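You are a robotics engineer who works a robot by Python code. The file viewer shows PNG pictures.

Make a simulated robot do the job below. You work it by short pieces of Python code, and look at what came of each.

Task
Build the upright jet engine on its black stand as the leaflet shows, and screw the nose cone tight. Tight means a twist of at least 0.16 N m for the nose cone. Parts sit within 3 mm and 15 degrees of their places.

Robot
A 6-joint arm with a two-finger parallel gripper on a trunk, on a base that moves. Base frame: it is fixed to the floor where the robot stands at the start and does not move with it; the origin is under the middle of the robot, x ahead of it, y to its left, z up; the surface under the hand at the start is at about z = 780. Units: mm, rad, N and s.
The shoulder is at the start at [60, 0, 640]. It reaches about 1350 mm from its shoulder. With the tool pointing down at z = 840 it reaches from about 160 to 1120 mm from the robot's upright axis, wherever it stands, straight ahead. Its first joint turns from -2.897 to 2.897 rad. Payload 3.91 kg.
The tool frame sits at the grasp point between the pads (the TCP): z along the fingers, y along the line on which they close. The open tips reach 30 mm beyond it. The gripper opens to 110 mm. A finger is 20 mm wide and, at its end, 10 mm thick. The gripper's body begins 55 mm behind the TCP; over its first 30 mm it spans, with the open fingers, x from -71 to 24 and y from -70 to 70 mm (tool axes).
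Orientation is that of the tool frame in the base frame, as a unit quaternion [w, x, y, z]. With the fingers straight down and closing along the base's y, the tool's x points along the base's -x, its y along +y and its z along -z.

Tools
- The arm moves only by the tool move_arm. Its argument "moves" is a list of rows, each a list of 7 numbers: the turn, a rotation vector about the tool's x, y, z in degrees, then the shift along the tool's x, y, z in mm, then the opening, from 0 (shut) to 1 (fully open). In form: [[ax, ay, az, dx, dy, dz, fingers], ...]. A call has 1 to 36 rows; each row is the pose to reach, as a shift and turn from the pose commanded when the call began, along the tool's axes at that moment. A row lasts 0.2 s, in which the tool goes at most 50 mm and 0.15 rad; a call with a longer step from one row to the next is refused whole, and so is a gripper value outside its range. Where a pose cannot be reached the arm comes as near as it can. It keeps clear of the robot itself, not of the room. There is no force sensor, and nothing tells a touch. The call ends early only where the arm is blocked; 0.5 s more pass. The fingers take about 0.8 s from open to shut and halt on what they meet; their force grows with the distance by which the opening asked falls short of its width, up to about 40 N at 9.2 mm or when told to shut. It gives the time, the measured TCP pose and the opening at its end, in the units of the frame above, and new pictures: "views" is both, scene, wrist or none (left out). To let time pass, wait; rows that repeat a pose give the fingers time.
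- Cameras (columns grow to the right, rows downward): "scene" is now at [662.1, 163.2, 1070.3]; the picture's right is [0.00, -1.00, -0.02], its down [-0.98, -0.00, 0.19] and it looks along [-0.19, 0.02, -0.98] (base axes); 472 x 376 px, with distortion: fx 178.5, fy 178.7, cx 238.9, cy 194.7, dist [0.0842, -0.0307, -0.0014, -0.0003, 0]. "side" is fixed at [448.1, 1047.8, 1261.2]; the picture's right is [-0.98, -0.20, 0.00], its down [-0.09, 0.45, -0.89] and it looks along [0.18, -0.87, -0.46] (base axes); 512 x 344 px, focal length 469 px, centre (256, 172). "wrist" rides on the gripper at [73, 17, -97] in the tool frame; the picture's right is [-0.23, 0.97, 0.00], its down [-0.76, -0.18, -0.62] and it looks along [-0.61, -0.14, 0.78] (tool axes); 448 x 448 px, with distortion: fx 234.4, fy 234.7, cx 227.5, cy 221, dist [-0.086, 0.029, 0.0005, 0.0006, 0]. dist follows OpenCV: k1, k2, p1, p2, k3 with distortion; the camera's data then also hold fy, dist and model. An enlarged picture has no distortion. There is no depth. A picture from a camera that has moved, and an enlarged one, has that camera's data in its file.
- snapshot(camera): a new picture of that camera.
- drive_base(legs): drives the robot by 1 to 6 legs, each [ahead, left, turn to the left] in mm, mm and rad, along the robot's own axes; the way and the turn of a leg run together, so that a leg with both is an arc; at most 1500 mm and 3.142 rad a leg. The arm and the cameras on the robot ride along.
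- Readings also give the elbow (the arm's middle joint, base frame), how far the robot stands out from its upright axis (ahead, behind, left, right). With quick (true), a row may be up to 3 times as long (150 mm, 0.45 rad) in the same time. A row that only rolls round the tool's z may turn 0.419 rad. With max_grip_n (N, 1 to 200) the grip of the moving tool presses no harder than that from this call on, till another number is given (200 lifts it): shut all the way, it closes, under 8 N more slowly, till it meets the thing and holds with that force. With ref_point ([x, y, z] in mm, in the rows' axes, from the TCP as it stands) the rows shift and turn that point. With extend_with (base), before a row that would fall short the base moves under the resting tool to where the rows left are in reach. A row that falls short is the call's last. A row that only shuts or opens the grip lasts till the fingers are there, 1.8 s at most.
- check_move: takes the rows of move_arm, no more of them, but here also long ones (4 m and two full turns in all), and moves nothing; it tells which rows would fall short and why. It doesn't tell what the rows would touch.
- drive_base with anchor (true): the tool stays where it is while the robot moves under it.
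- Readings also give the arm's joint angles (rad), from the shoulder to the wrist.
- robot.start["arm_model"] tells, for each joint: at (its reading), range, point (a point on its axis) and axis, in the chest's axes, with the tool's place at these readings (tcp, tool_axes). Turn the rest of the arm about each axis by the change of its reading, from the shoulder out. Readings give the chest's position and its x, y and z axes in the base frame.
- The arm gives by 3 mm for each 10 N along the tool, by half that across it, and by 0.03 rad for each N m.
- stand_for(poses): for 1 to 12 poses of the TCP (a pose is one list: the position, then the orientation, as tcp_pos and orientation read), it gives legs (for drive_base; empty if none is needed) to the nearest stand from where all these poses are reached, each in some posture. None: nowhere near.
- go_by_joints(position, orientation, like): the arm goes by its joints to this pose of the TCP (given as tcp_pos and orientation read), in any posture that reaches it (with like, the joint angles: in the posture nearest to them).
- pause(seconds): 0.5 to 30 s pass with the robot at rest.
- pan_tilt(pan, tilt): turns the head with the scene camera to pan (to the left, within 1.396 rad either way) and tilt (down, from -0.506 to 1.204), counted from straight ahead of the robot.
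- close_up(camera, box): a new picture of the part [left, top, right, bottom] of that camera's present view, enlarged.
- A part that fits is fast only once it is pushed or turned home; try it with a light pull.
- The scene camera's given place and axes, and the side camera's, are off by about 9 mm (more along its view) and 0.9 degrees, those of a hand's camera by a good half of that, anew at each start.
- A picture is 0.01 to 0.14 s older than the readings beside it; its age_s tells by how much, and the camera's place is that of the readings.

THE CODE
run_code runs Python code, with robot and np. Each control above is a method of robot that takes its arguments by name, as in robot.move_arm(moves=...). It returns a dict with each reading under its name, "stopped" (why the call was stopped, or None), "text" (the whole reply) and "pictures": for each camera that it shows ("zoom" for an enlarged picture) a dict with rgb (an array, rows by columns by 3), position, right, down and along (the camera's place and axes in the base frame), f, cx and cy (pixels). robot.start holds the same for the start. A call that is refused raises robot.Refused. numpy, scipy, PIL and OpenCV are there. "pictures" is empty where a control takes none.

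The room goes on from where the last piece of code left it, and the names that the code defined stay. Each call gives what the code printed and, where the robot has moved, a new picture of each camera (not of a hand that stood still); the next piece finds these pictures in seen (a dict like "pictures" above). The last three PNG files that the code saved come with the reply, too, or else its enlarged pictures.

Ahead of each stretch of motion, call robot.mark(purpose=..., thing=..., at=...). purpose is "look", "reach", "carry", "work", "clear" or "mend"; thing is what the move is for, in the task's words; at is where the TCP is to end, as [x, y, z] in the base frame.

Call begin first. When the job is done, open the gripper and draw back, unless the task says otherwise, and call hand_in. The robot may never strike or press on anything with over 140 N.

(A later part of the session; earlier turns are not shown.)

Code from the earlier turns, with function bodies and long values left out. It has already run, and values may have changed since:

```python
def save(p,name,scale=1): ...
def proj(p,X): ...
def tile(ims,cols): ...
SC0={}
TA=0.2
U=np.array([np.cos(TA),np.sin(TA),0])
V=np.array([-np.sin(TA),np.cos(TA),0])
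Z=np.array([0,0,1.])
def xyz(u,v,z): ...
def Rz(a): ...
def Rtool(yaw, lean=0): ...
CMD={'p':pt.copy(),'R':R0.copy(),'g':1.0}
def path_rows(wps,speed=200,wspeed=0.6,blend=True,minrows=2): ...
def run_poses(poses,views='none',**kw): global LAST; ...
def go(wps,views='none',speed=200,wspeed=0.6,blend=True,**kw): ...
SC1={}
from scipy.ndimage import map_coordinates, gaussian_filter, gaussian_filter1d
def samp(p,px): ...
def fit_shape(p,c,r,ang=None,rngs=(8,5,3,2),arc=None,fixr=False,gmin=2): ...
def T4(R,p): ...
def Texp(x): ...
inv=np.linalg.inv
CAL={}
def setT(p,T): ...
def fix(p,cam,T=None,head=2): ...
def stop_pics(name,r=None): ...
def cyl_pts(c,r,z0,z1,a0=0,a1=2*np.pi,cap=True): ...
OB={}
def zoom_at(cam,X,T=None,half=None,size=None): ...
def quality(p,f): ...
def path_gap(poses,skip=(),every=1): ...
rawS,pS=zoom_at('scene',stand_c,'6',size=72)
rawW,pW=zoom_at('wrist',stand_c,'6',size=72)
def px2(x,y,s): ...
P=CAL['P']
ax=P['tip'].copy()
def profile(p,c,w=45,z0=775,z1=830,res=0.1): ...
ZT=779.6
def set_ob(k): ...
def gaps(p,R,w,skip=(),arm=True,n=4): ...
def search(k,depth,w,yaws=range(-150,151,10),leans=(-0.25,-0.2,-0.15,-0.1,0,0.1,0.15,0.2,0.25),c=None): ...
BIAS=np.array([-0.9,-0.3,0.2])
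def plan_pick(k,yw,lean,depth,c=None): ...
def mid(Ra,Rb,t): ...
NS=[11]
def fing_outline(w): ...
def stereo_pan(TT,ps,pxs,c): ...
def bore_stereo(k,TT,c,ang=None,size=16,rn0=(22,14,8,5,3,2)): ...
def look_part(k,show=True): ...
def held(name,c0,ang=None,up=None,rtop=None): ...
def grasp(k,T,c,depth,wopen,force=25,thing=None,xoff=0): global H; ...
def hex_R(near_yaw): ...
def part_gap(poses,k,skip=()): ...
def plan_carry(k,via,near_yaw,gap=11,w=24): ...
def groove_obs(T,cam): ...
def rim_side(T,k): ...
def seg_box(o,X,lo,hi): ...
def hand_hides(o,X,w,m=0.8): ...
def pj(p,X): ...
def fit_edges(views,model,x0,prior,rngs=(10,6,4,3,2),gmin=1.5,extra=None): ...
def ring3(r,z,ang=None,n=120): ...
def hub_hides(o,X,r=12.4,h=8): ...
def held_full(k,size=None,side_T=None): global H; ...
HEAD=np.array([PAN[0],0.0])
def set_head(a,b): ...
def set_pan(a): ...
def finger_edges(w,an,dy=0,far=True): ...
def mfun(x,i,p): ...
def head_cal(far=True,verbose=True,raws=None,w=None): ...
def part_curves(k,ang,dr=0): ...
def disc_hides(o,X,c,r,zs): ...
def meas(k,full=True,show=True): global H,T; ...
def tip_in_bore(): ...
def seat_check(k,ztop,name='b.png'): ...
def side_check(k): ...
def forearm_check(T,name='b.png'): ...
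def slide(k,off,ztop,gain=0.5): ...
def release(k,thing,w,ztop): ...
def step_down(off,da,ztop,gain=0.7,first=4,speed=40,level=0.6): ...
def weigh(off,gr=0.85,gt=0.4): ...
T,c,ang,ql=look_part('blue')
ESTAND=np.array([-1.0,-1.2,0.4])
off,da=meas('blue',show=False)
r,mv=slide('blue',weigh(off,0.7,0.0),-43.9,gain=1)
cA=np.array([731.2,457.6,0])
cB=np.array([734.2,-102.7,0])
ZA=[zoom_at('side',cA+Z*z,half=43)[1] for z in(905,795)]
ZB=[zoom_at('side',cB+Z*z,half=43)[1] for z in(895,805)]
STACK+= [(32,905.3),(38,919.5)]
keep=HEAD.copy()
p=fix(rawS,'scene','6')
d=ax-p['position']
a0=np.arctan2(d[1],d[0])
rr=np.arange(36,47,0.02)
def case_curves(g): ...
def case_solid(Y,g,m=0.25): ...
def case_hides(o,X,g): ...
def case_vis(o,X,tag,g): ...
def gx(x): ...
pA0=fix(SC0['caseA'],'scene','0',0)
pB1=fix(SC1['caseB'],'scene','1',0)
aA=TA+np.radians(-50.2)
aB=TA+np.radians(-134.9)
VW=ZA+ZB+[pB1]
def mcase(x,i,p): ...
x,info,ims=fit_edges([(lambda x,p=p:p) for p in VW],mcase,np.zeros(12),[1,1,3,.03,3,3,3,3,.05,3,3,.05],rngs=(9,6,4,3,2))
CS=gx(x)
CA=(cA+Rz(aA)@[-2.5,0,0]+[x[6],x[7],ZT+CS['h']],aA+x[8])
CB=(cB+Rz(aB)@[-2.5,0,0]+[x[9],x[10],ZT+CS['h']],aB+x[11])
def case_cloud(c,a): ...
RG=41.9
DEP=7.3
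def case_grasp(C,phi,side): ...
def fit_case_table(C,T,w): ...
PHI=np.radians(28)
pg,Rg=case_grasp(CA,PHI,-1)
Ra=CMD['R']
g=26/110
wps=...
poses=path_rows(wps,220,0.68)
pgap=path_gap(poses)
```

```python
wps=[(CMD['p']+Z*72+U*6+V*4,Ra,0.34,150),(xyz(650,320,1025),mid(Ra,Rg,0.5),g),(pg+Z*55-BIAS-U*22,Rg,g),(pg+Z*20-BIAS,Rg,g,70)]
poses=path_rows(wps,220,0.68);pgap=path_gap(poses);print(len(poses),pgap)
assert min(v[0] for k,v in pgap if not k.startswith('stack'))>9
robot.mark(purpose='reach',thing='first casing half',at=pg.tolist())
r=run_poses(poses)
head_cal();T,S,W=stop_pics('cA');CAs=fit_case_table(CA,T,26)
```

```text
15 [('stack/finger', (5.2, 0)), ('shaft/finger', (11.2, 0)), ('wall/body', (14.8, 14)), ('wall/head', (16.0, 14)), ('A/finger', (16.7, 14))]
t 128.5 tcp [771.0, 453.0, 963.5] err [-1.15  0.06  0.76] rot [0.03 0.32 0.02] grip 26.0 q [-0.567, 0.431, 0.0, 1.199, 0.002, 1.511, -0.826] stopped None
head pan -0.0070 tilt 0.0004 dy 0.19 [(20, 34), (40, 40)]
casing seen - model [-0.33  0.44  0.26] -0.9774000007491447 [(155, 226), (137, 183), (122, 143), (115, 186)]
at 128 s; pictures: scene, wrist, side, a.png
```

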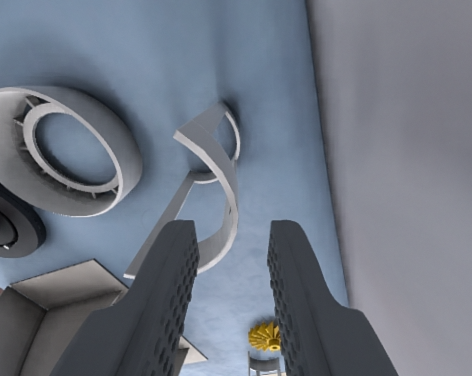

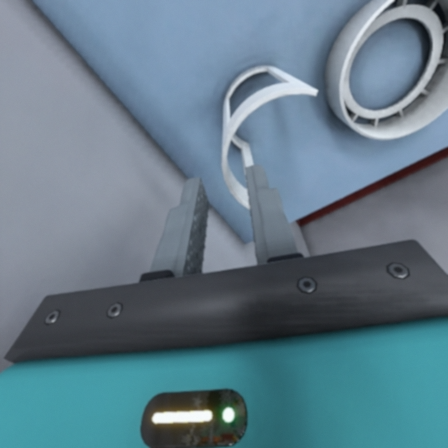

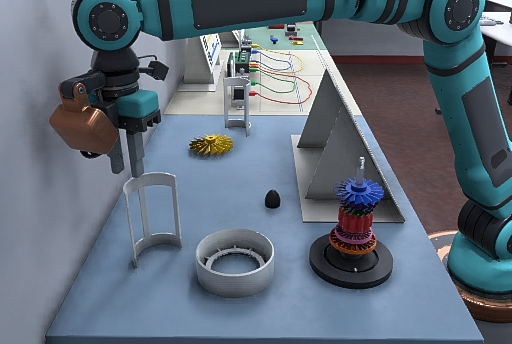

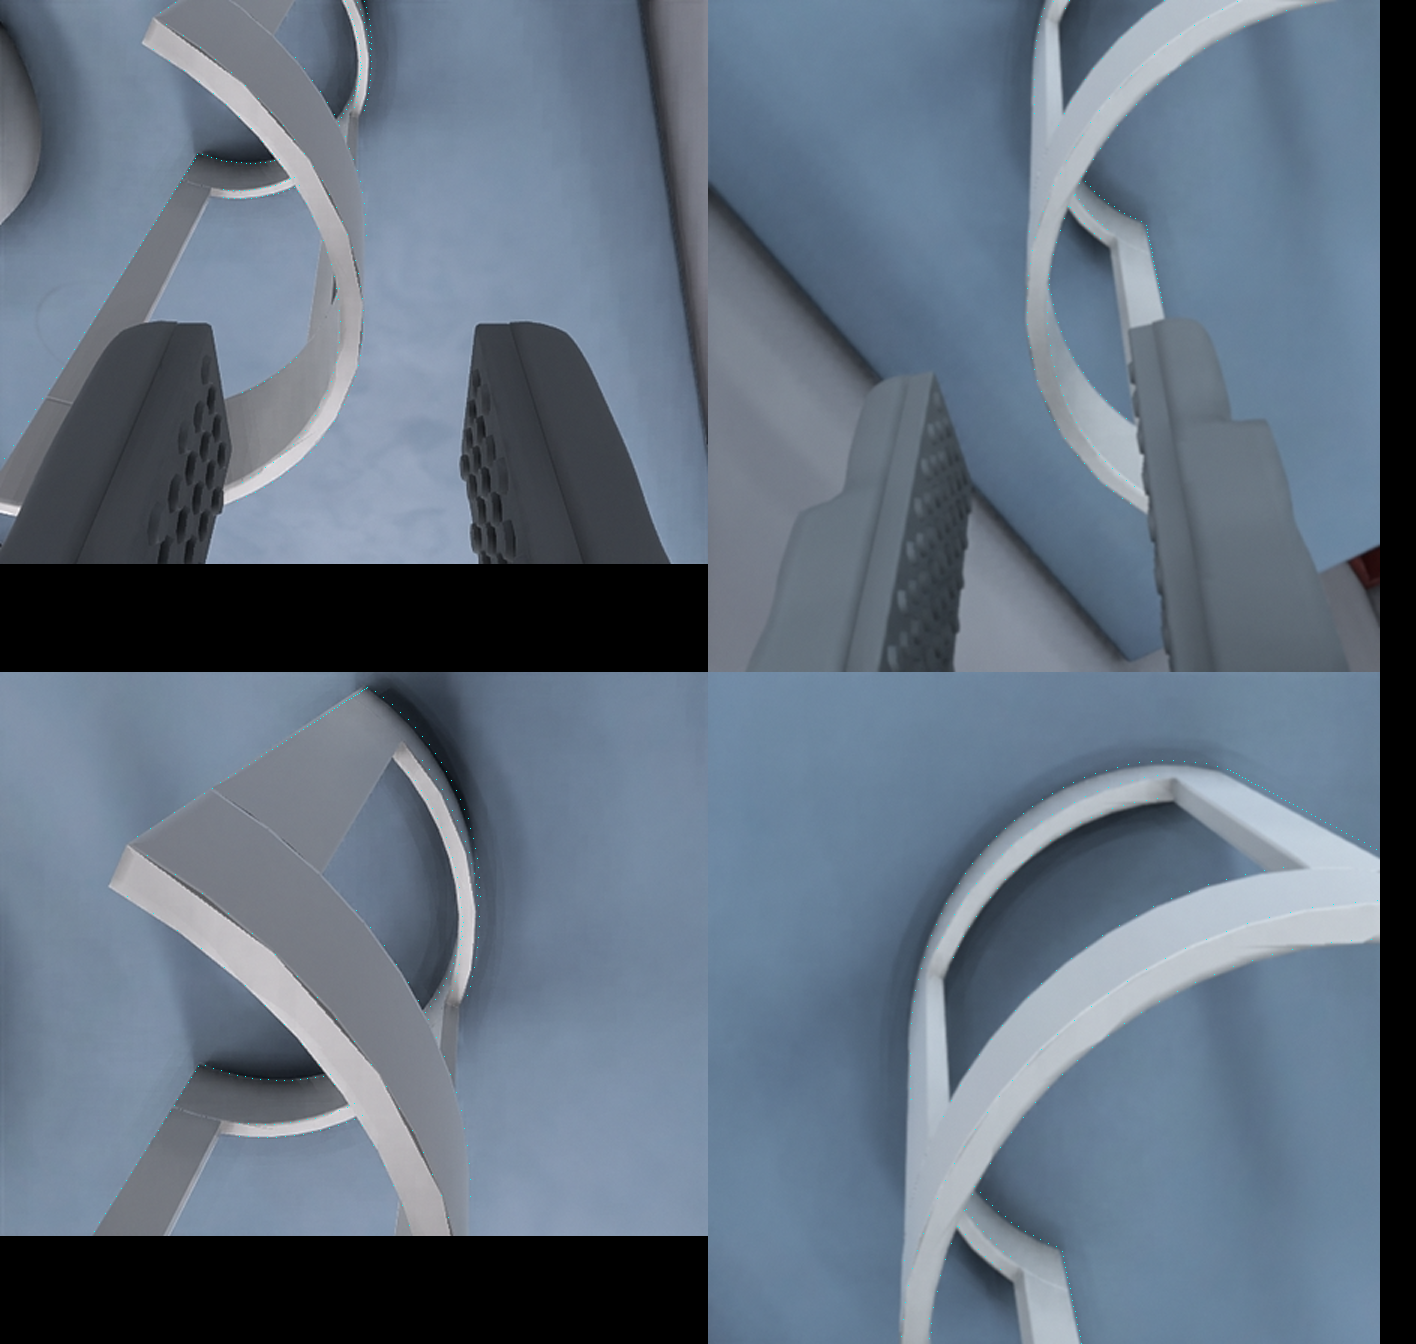

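```python
RC=np.array([599.9,468.3,805.])
RINGP=[zoom_at('scene',RC,T,size=80)[1],zoom_at('wrist',RC,T,size=85)[1],zoom_at('side',RC,half=50)[1]]
def case_pick(Cs,phi,side,thing):
    a=np.arctan2(*(side*T[:2,1])[::-1])   # outward direction of the closing axis
    pt_=Cs[0]+RG*np.array([np.cos(a),np.sin(a),0])+Z*(30-DEP);pg=CMD['p']+pt_-T[:3,3];R=CMD['R']
    robot.mark(purpose='reach',thing=thing,at=pg.tolist())
    run_poses(path_rows([(pg,R,14/110)],55))
    T2=stop_pics('g'+thing)[0];print('tool - wanted',T2[:3,3]-pt_)
    run_poses([(pg,R,0.0)],max_grip_n=30)
    Tw=T4(T[:3,:3],pt_);return inv(Tw)@T4(Rz(Cs[1]),Cs[0])
HC=case_pick(CAs,PHI,-1,'first casing half')
def held_case(HC,rngs=(14,9,6,4,2.5)):
    w=LAST['grip_width']+1;X,Tg,tag=case_curves(CS);raws=[];cams=[]
    tp=lambda v:(HC@np.r_[v,1])[:3]
    for cam,c,s in[('scene',np.array([0,0,35.]),42),('wrist',tp([25,0,0]),50),('scene',tp([20,0,-135]),52),('wrist',tp([20,0,-135]),52)]:
        raw,p=zoom_at(cam,c,None,size=s)
        if raw is not None: samp(raw,np.zeros((1,2)));raws.append(raw);cams.append(cam)
    h0=HEAD.copy()
    def mk(i):
        def v(x):
            if cams[i]=='scene': set_head(h0[0]+x[6],h0[1])
            return fix(raws[i],cams[i],None)
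        return v
    def m(x,i,p):
        M=HC@Texp(x);Xt=X@M[:3,:3].T+M[:3,3];vis=None
        if p is not None: vis=case_vis((inv(M)@np.r_[p['position'],1])[:3],X,tag,CS)&~hand_hides(p['position'],Xt,w)
        return Xt,Tg@M[:3,:3].T,vis
    x,info,ims=fit_edges([mk(i) for i in range(len(raws))],m,np.zeros(7),[2,2,2,.02,.02,.04,.005],rngs=rngs)
    set_head(h0[0]+x[6],h0[1]);M=HC@Texp(x)
    print('held casing',info,'shift',x[:3],np.degrees(x[3:6]),'top centre in tool',M[:3,3],'axis in tool (deg)',np.degrees(M[:2,2]),'pan %.4f'%HEAD[0]);return M,ims
head_cal(far=False);HC,ims=held_case(HC);save(tile(ims,2),'a.png');save(tile(RINGP,3),'b.png',1.3)
```

```text
t 129.7 tcp [770.8, 453.6, 943.3] err [-1.01  0.12  0.16] rot [-0.25 -0.06  0.02] grip 13.7 q [-0.571, 0.429, 0.0, 1.241, -0.005, 1.47, -0.82] stopped None
tool - wanted [-0.13  0.35 -0.51]
t 130.6 tcp [771.3, 453.3, 943.5] err [-0.51 -0.18  0.36] rot [-0.23  0.1   0.02] grip 2.1 q [-0.569, 0.429, 0.0, 1.239, -0.003, 1.47, -0.822] stopped None
head pan -0.0070 tilt 0.0002 dy 0.00 [(4, 11), (20, 20)]
held casing [(146, 205), (250, 291), (138, 178), (203, 237)] shift [ 0.64 -0.07  1.51] [0.   0.52 0.02] top centre in tool [ 0.36 41.29 21.36] axis in tool (deg) [ 0.27 -0.22] pan -0.0034
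at 131 s; pictures: scene, wrist, side, a.png, b.png
```

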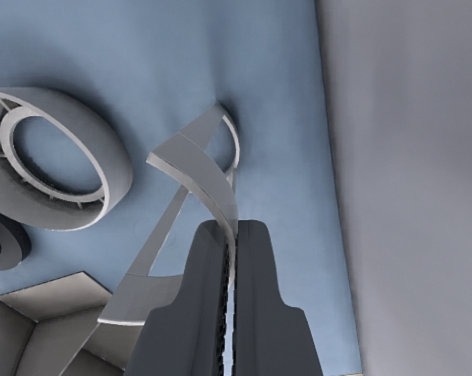

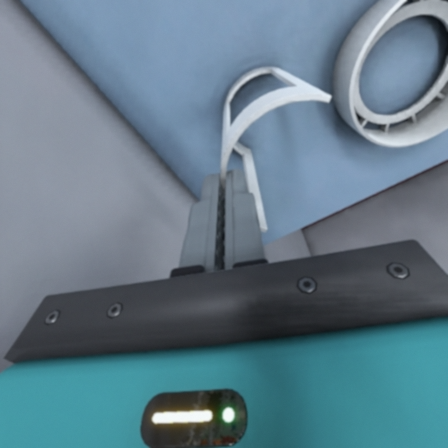

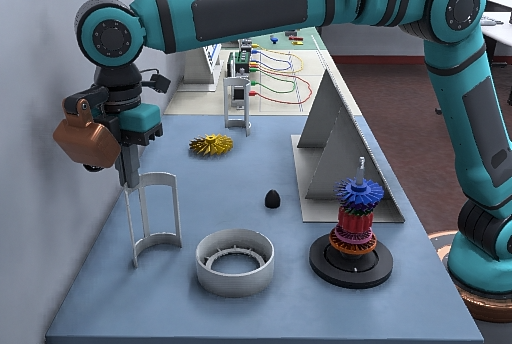

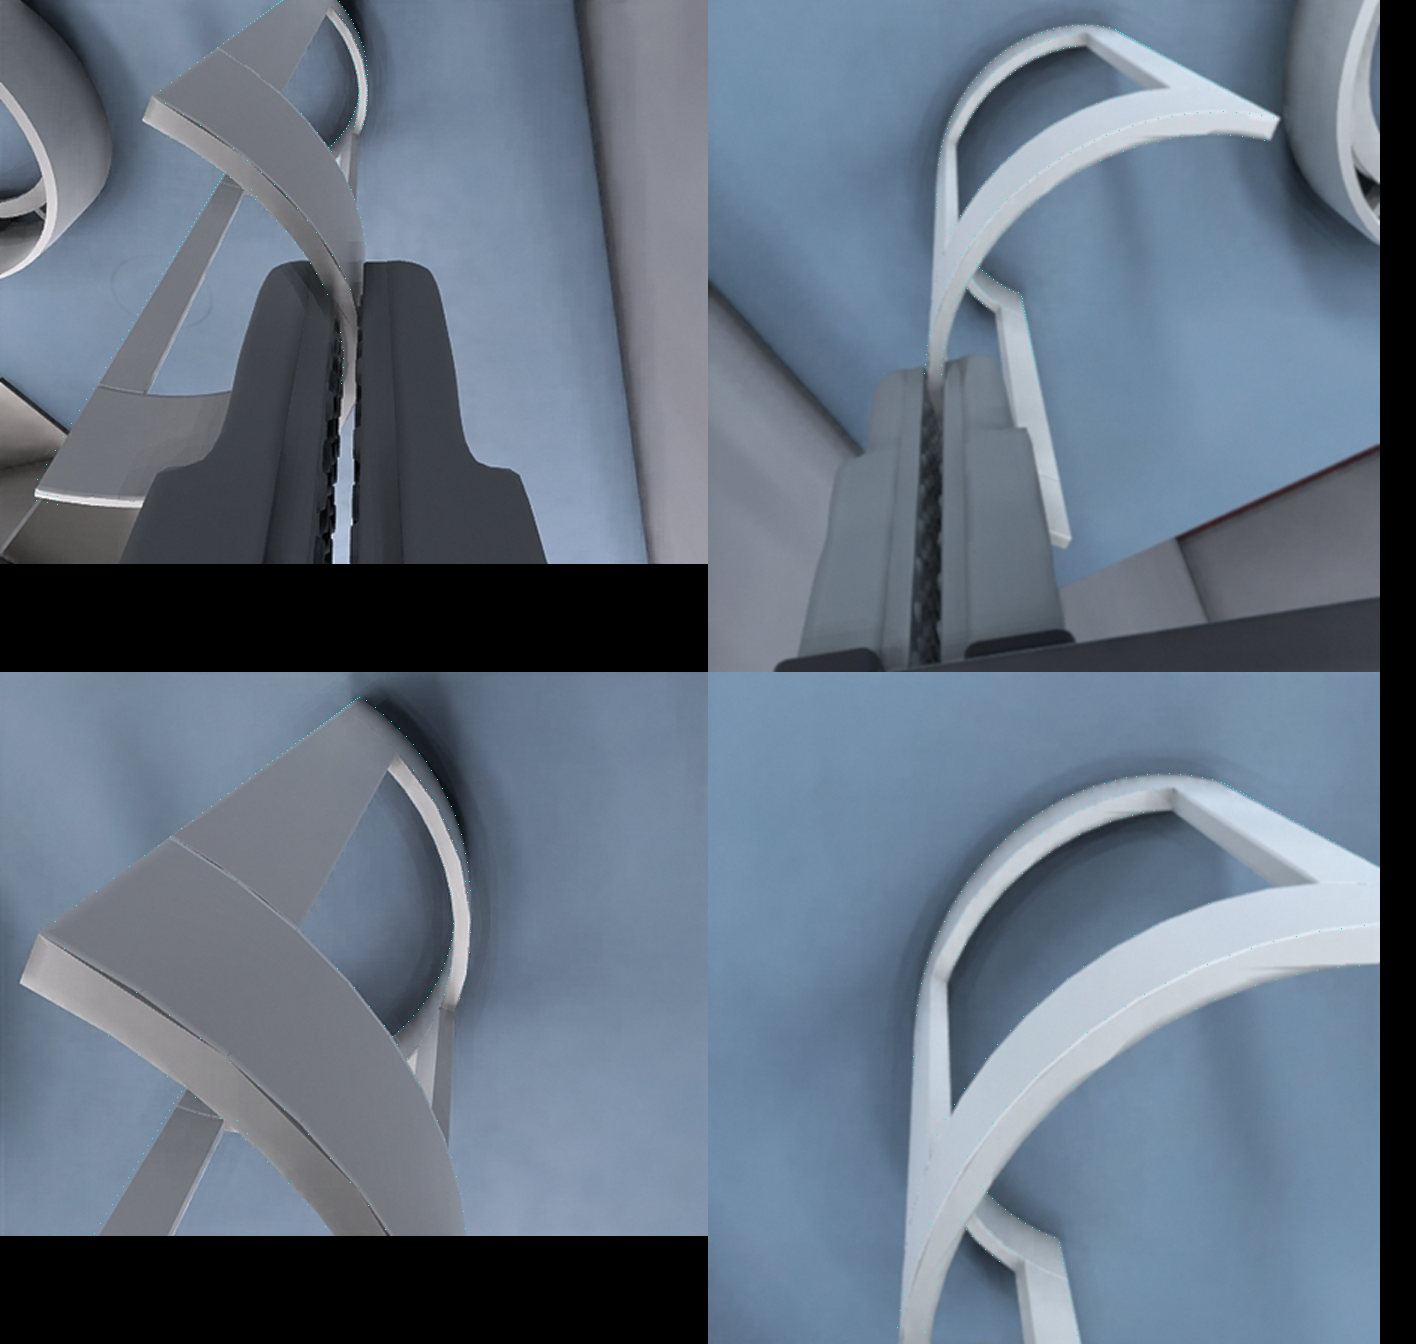

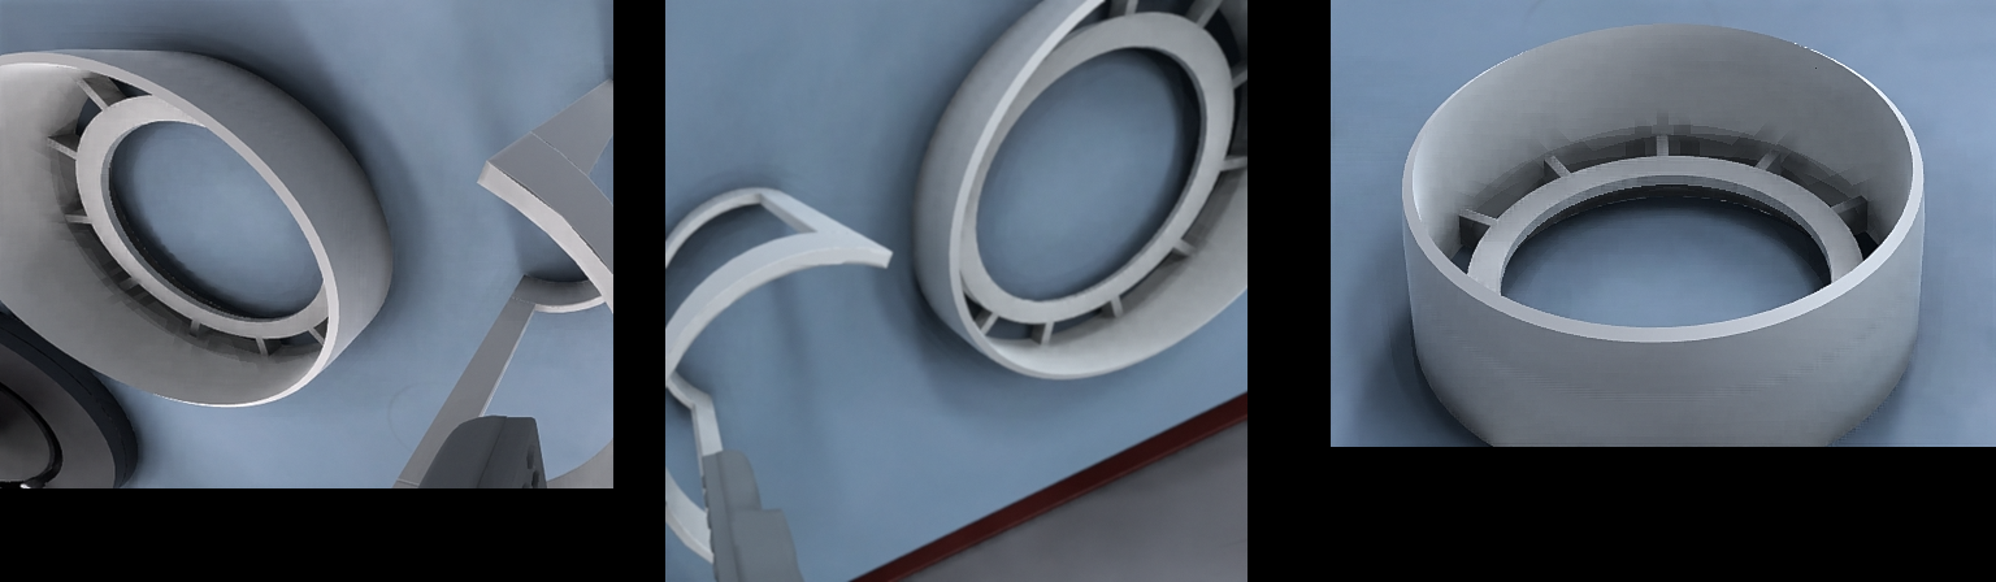

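```python
PIN=np.arctan2(*(P['pin1']-P['pin2'])[[1,0]]);print(np.degrees(PIN))
def case_tool(c,zb,a):
    M=T4(Rz(a),np.array([c[0],c[1],zb+CS['h']]))@inv(HC);return M[:3,3]-ESTAND,M[:3,:3]
def case_gap(poses):
    from scipy.spatial import cKDTree
    pts=case_cloud(np.zeros(3),0)[::2]@HC[:3,:3].T+HC[:3,3];out={}
    for n,X in OB.items():
        tr=cKDTree(X);out[n]=min((round(float(tr.query(pts@R.T+p)[0].min())-1.5,1),i) for i,(p,R,g) in enumerate(poses))
    return sorted(out.items(),key=lambda t:t[1])[:5]
aA_=PIN-np.pi/2;UA=np.array([np.cos(aA_),np.sin(aA_),0])
del OB['A'];OB['shaft']=cyl_pts(ax,5.8,792,972)
wps=[(CMD['p']+Z*45-U*4,CMD['R'],0,110),(*case_tool(xyz(735,308,0),868,CAs[1]*.45+aA_*.55),0),(*case_tool(ax+UA*75,858,aA_),0),(*case_tool(ax+UA*35,850,aA_),0,90),(*case_tool(ax+UA*1.5,838,aA_),0,55),(*case_tool(ax,801,aA_),0,45)]
poses=path_rows(wps,170,0.55);print(len(poses),path_gap([(p,R,0.03) for p,R,g in poses]),case_gap(poses))
```

```text
100.38177413851727
24 [('stack/finger', (13.3, 23)), ('shaft/finger', (15.3, 23)), ('wall/body', (15.5, 0)), ('wall/head', (16.9, 0)), ('wall/wrist', (23.5, 0))] [('stack', (2.1, 21)), ('ring', (26.0, 12)), ('shaft', (34.4, 20)), ('leaflet', (75.3, 18)), ('wall', (84.1, 0))]
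at 131 s; pictures: none, as the robot has not moved
```

```python
PLACED=[]
def stack_hides(o,X):
    hid=np.zeros(len(X),bool)
    for r_,zs_ in[(25.5,[815,823.7]),(38,[823.7,827,829.7]),(30,[837.7,843.7]),(27.5,[856,864,872,880]),(27,[885.5,891.5]),(32.5,[899,905.3]),(38.5,[913.5,919.5]),(12.5,[923,927.5]),(6,np.arange(928,972,3))]:
        hid|=disc_hides(o,X,ax,r_,zs_)
    return hid
def meas_case(aim,rngs=(8,5,3,2)):
    """world pose of the held half; each hand camera is tied to the stand by its own small pose error"""
    global HC,T
    T0,S,W=stop_pics('c%d'%NS[0]);NS[0]+=1;head_cal(far=False,verbose=False)
    HC,_=held_case(HC,rngs=(9,6,4,2.5));w=LAST['grip_width']+1
    M0=T0@HC;X,Tg,tag=case_curves(CS);foot=(M0@np.r_[12,0,-CS['h']+5,1])[:3]
    cams=['scene','wrist','side','side'];raws=[zoom_at('scene',foot,T0,size=72)[0],zoom_at('wrist',foot,T0,size=72)[0],zoom_at('side',foot,half=43)[0],zoom_at('side',M0[:3,3]-Z*15+M0[:3,0]*10,half=43)[0]]
    for r_ in raws: samp(r_,np.zeros((1,2)))
    Xg,Tgg=ring3(44.6,0,n=240);Xo,To=ring3(SR,0,n=240);Xs=np.vstack([Xg,Xo])+P['stand'];Ts=np.vstack([Tgg,To])
    nopin=abs((Xs-ax)@UA)>5
    def Tt(x): return T0@Texp(x[:6])
    def mk(i):
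        def v(x):
            if cams[i]=='side': return fix(raws[i],'side')
            Tc=Tt(x)@(CAL['scene'][2]@Texp(np.r_[0,0,0,x[12:14],0]) if i==0 else CAL['wrist']);return setT(raws[i],Tc)
        return v
    def m(x,i,p):
        M=Tt(x)@HC@Texp(x[6:12]);Xw=X@M[:3,:3].T+M[:3,3];A=np.vstack([Xw,Xs]);vis=None
        if p is not None:
            o=p['position'];Mi=inv(M);oc=(Mi@np.r_[o,1])[:3];Ti=inv(Tt(x))
            v1=case_vis(oc,X,tag,CS)&(Xw[:,2]>794.3)&~np.isin(tag,['ti']);v2=~case_hides(oc,Xs@Mi[:3,:3].T+Mi[:3,3],dict(CS,ri=40,ro=45))&nopin&(i<2)
            vis=np.r_[v1,v2]&~stack_hides(o,A)&~hand_hides((Ti@np.r_[o,1])[:3],A@Ti[:3,:3].T+Ti[:3,3],w)
            for Mp in PLACED:
                Mi=inv(Mp);vis&=~case_hides((Mi@np.r_[o,1])[:3],A@Mi[:3,:3].T+Mi[:3,3],dict(CS,ri=40,ro=45,span=CS['span']+.02))
        return A,np.vstack([Tg@M[:3,:3].T,Ts]),vis
    x,info,ims=fit_edges([mk(i) for i in range(4)],m,np.zeros(14),[.8,.8,.8,.002,.002,.002,.3,.3,.5,.003,.003,.008,.003,.003],rngs=rngs,gmin=1.0)
    T=Tt(x);M=T@HC@Texp(x[6:12]);ft=(M@np.r_[0,0,-CS['h'],1])[:3];da=(np.arctan2(M[1,0],M[0,0])-aim+np.pi)%(2*np.pi)-np.pi
    ua=np.array([np.cos(aim),np.sin(aim),0]);va=np.cross(Z,ua)
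    print('  ',info,'true-cmd',T[:3,3]-CMD['p'],'in-hand change',x[6:9],np.degrees(x[9:12]))
    print('   foot - axis',(ft-ax)[:2],'outward %.2f along %.2f'%((ft-ax)@ua,(ft-ax)@va),'foot z %.1f'%ft[2],'top - axis',(M[:3,3]-ax)[:2],'turn %.2f deg'%np.degrees(da),'tilt',np.degrees(M[:2,2]))
    save(tile(ims,2),'a.png',1.2);return M,ft,da
keep=HEAD.copy();set_head(0,0);p=fix(rawW,'wrist','6');f=fit_shape(p,P['stand'],74,rngs=(9,6,3,2));SR=f['r'];print('stand radius',SR,f['c']-P['stand'],quality(p,f));set_head(*keep)
robot.mark(purpose='carry',thing='first casing half',at=(poses[-1][0]-Z*13).tolist())
r=run_poses(poses)
M,ft,da=meas_case(aA_)
```

```text
stand radius 73.7812739307356 [0.72 1.11 0.  ] 0.25
t 135.8 tcp [449.3, 432.2, 963.6] err [-1.37 -1.98  0.68] rot [-0.13  0.18 -0.27] grip 2.1 q [-0.841, -0.021, 0.0, 1.791, -0.005, 1.368, -1.412] stopped None
held casing [(143, 194), (226, 256), (108, 161), (195, 220)] shift [-0.37 -0.05 -0.68] [ 0.08 -0.24 -0.3 ] top centre in tool [ 0.22 41.64 22.04] axis in tool (deg) [0.23 0.03] pan -0.0045
   [(253, 296), (241, 321), (127, 129), (53, 54)] true-cmd [-1.2  -2.51  0.6 ] in-hand change [-0.01 -0.1  -0.22] [0.04 0.08 0.79]
   foot - axis [-0.29 -1.55] outward -0.56 along -1.47 foot z 800.4 top - axis [-0.56 -1.58] turn 0.49 deg tilt [-0.11 -0.01]
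at 136 s; pictures: scene, wrist, side, a.png
```

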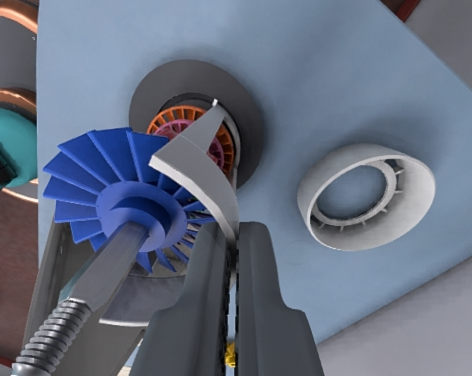

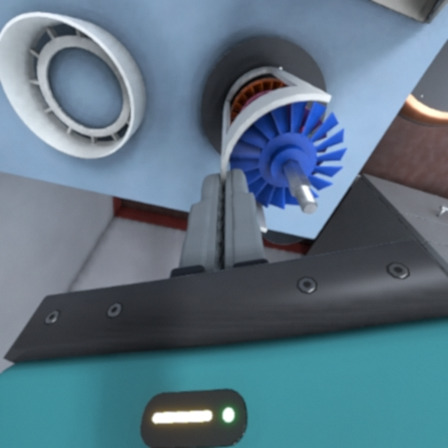

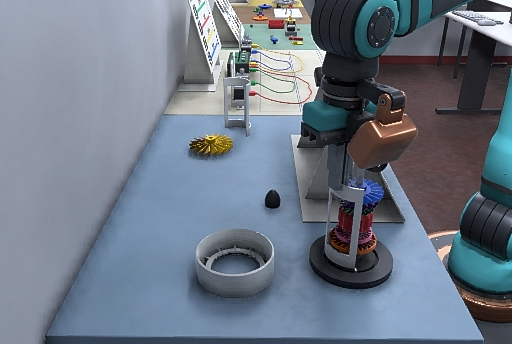

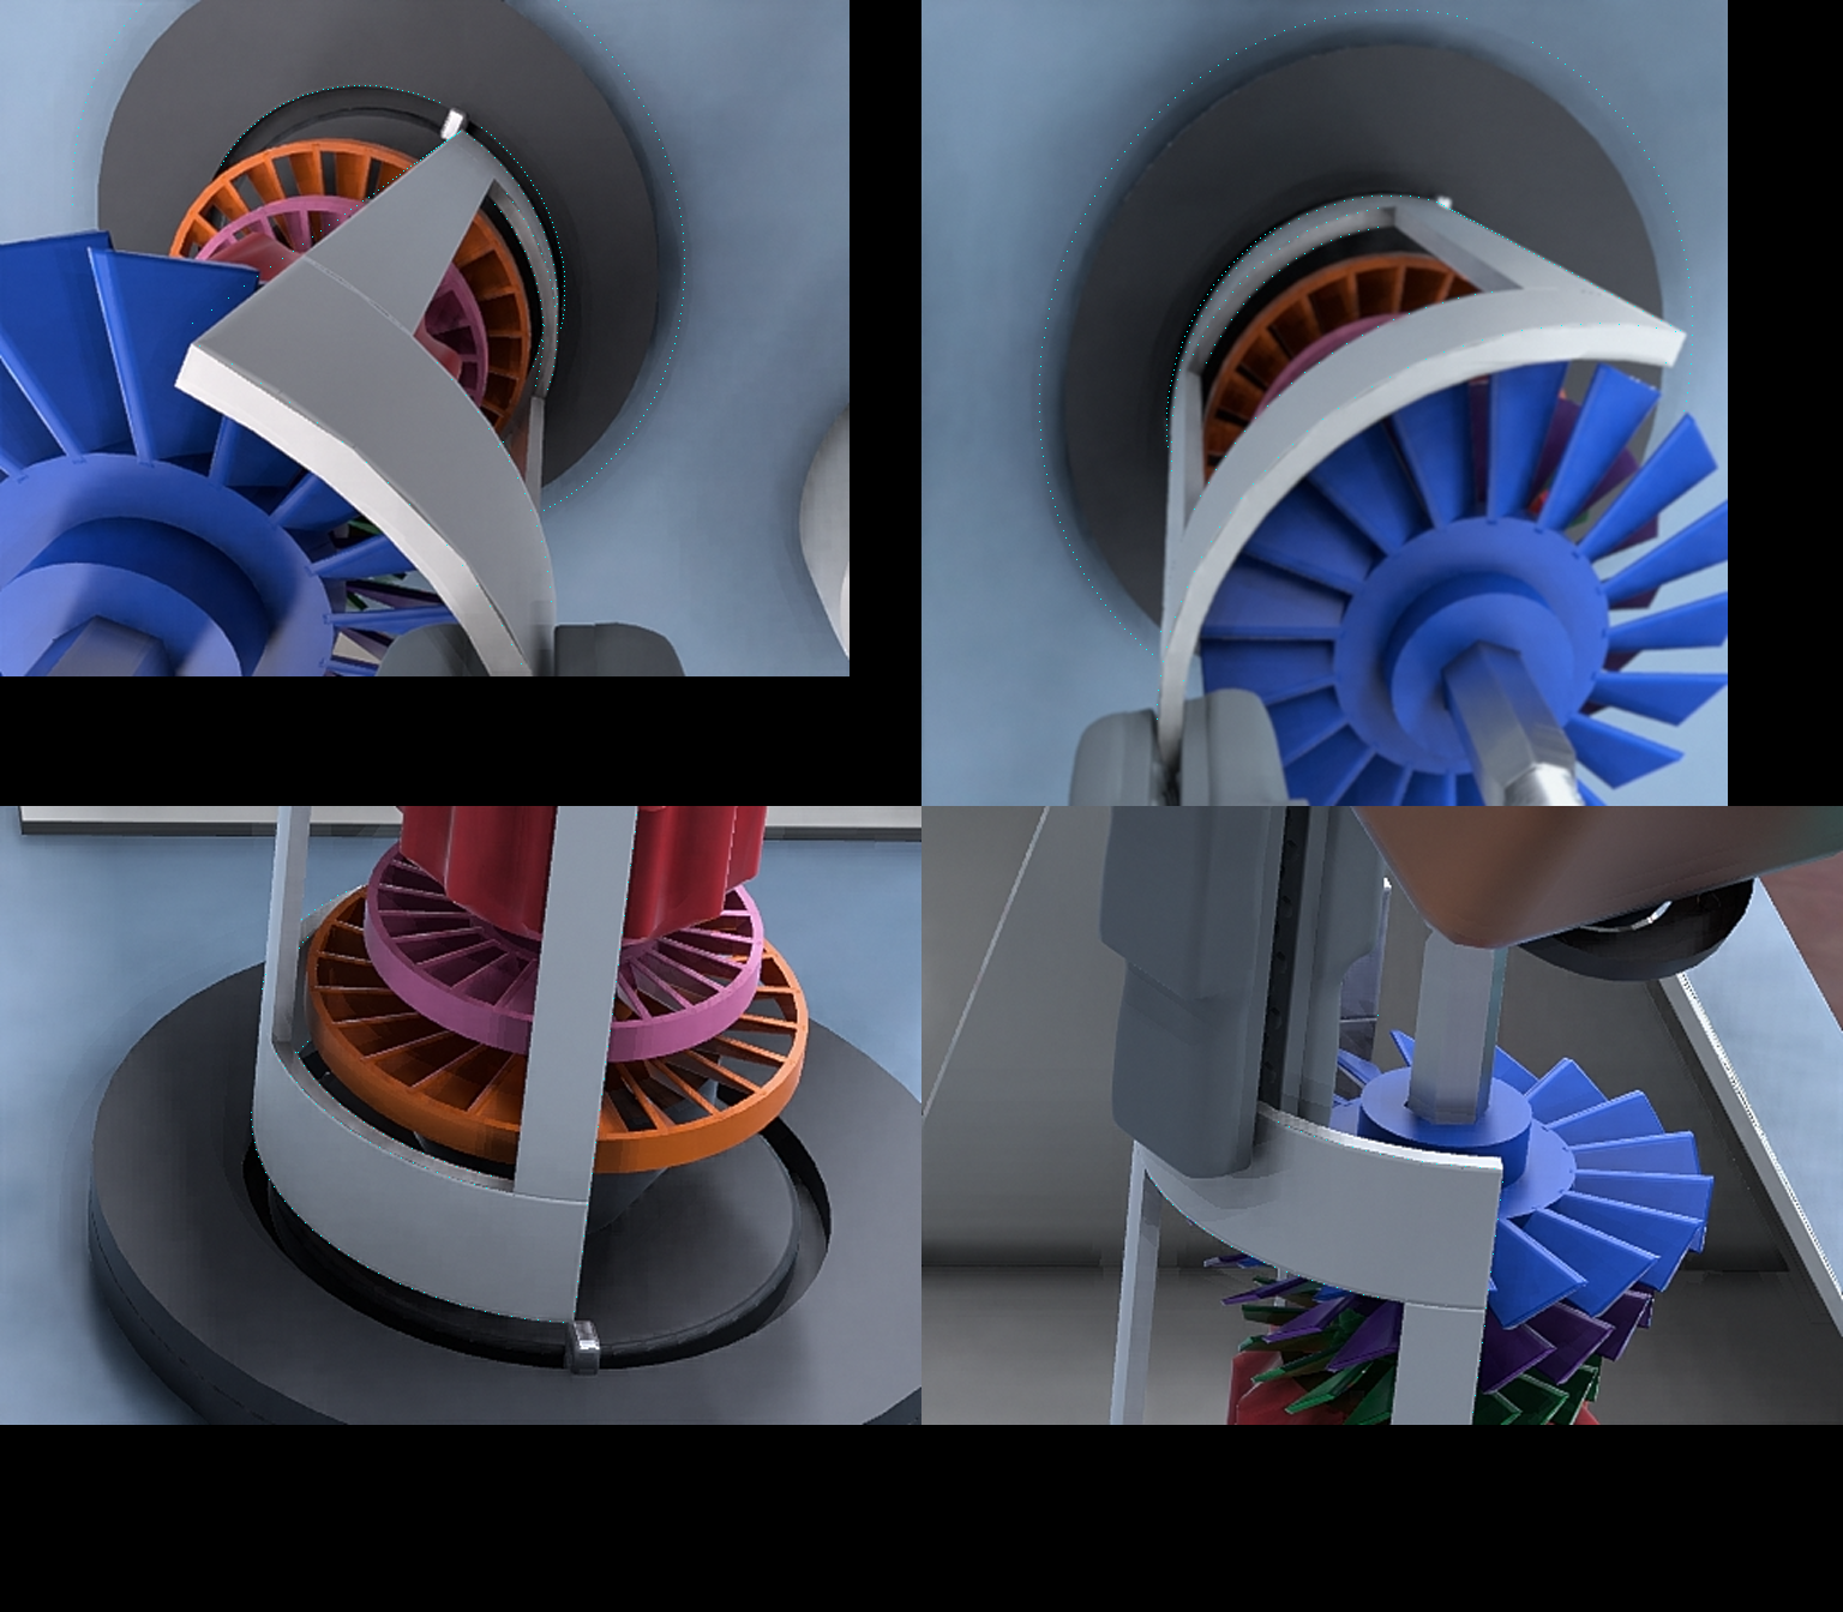

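```python
p=fix(rawW,'wrist','6');f=fit_shape(p,P['stand'],68,rngs=(12,6,3,2),gmin=3);SR=f['r'];print('stand radius',SR,f['c']-P['stand'],quality(p,f))
M,ft,da=meas_case(aA_)
```

```text
stand radius 67.83514067195605 [ 0.1  -0.06  0.  ] 0.7666666666666667
held casing [(142, 185), (237, 261), (102, 158), (194, 222)] shift [-0.02 -0.   -0.02] [ 0.   -0.01 -0.02] top centre in tool [ 0.22 41.66 22.06] axis in tool (deg) [0.23 0.04] pan -0.0044
   [(277, 309), (284, 299), (123, 127), (53, 54)] true-cmd [-1.53 -1.75  0.74] in-hand change [ 0.16 -0.05  0.06] [0.01 0.04 0.4 ]
   foot - axis [-0.52 -0.84] outward -0.66 along -0.74 foot z 800.8 top - axis [-0.75 -0.77] turn 0.12 deg tilt [-0.1   0.03]
at 136 s; pictures: a.png
```

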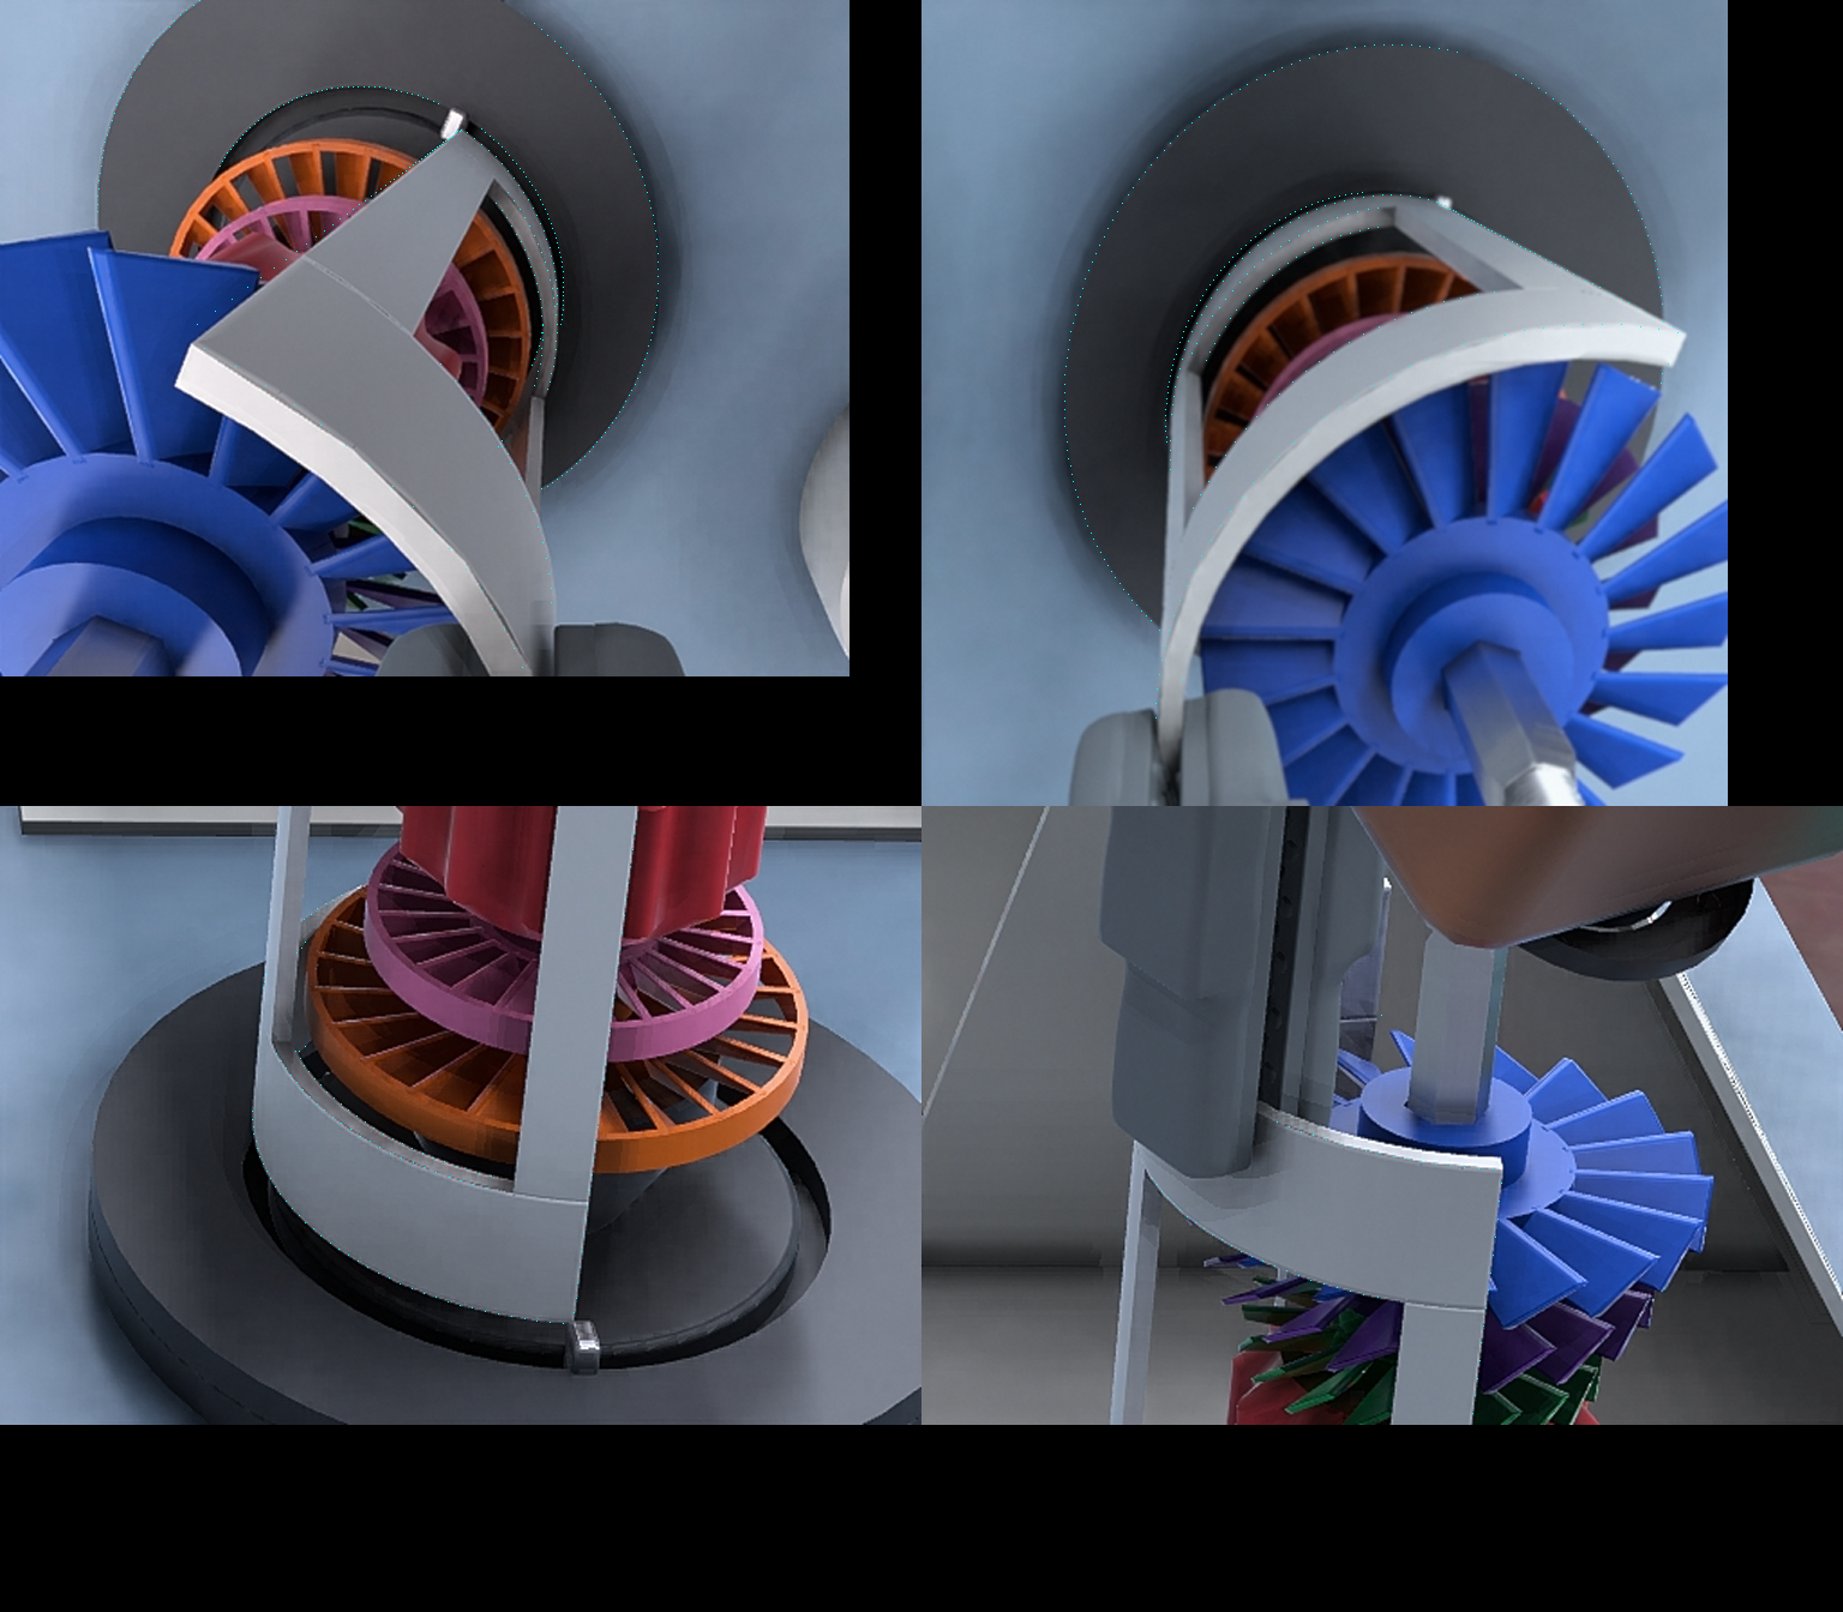

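```python
c=-weigh((ft-ax)*[1,1,0]+UA*0.15,0.85,0.0)
r=go([(CMD['p']+c-Z*1.5,CMD['R'],0,8),(CMD['p']+c-Z*5.8,CMD['R'],0,15)])
M,ft,da=meas_case(aA_)
```

```text
t 137.0 tcp [449.9, 432.8, 956.4] err [-1.25 -1.93 -0.72] rot [-0.13  0.18 -0.27] grip 2.1 q [-0.841, -0.017, 0.0, 1.798, -0.005, 1.36, -1.412] stopped None
held casing [(134, 179), (233, 260), (106, 161), (191, 218)] shift [-0.04 -0.   -0.09] [ 0.02 -0.03 -0.15] top centre in tool [ 0.2  41.69 22.15] axis in tool (deg) [0.23 0.07] pan -0.0042
   [(253, 285), (287, 303), (119, 124), (55, 55)] true-cmd [-1.77 -1.4   1.15] in-hand change [ 0.18 -0.05  0.08] [-0.01  0.07  0.56]
   foot - axis [-0.28  0.05] outward -0.27 along 0.10 foot z 795.4 top - axis [-0.53  0.12] turn 0.13 deg tilt [-0.1   0.03]
at 137 s; pictures: scene, wrist, side, a.png
```

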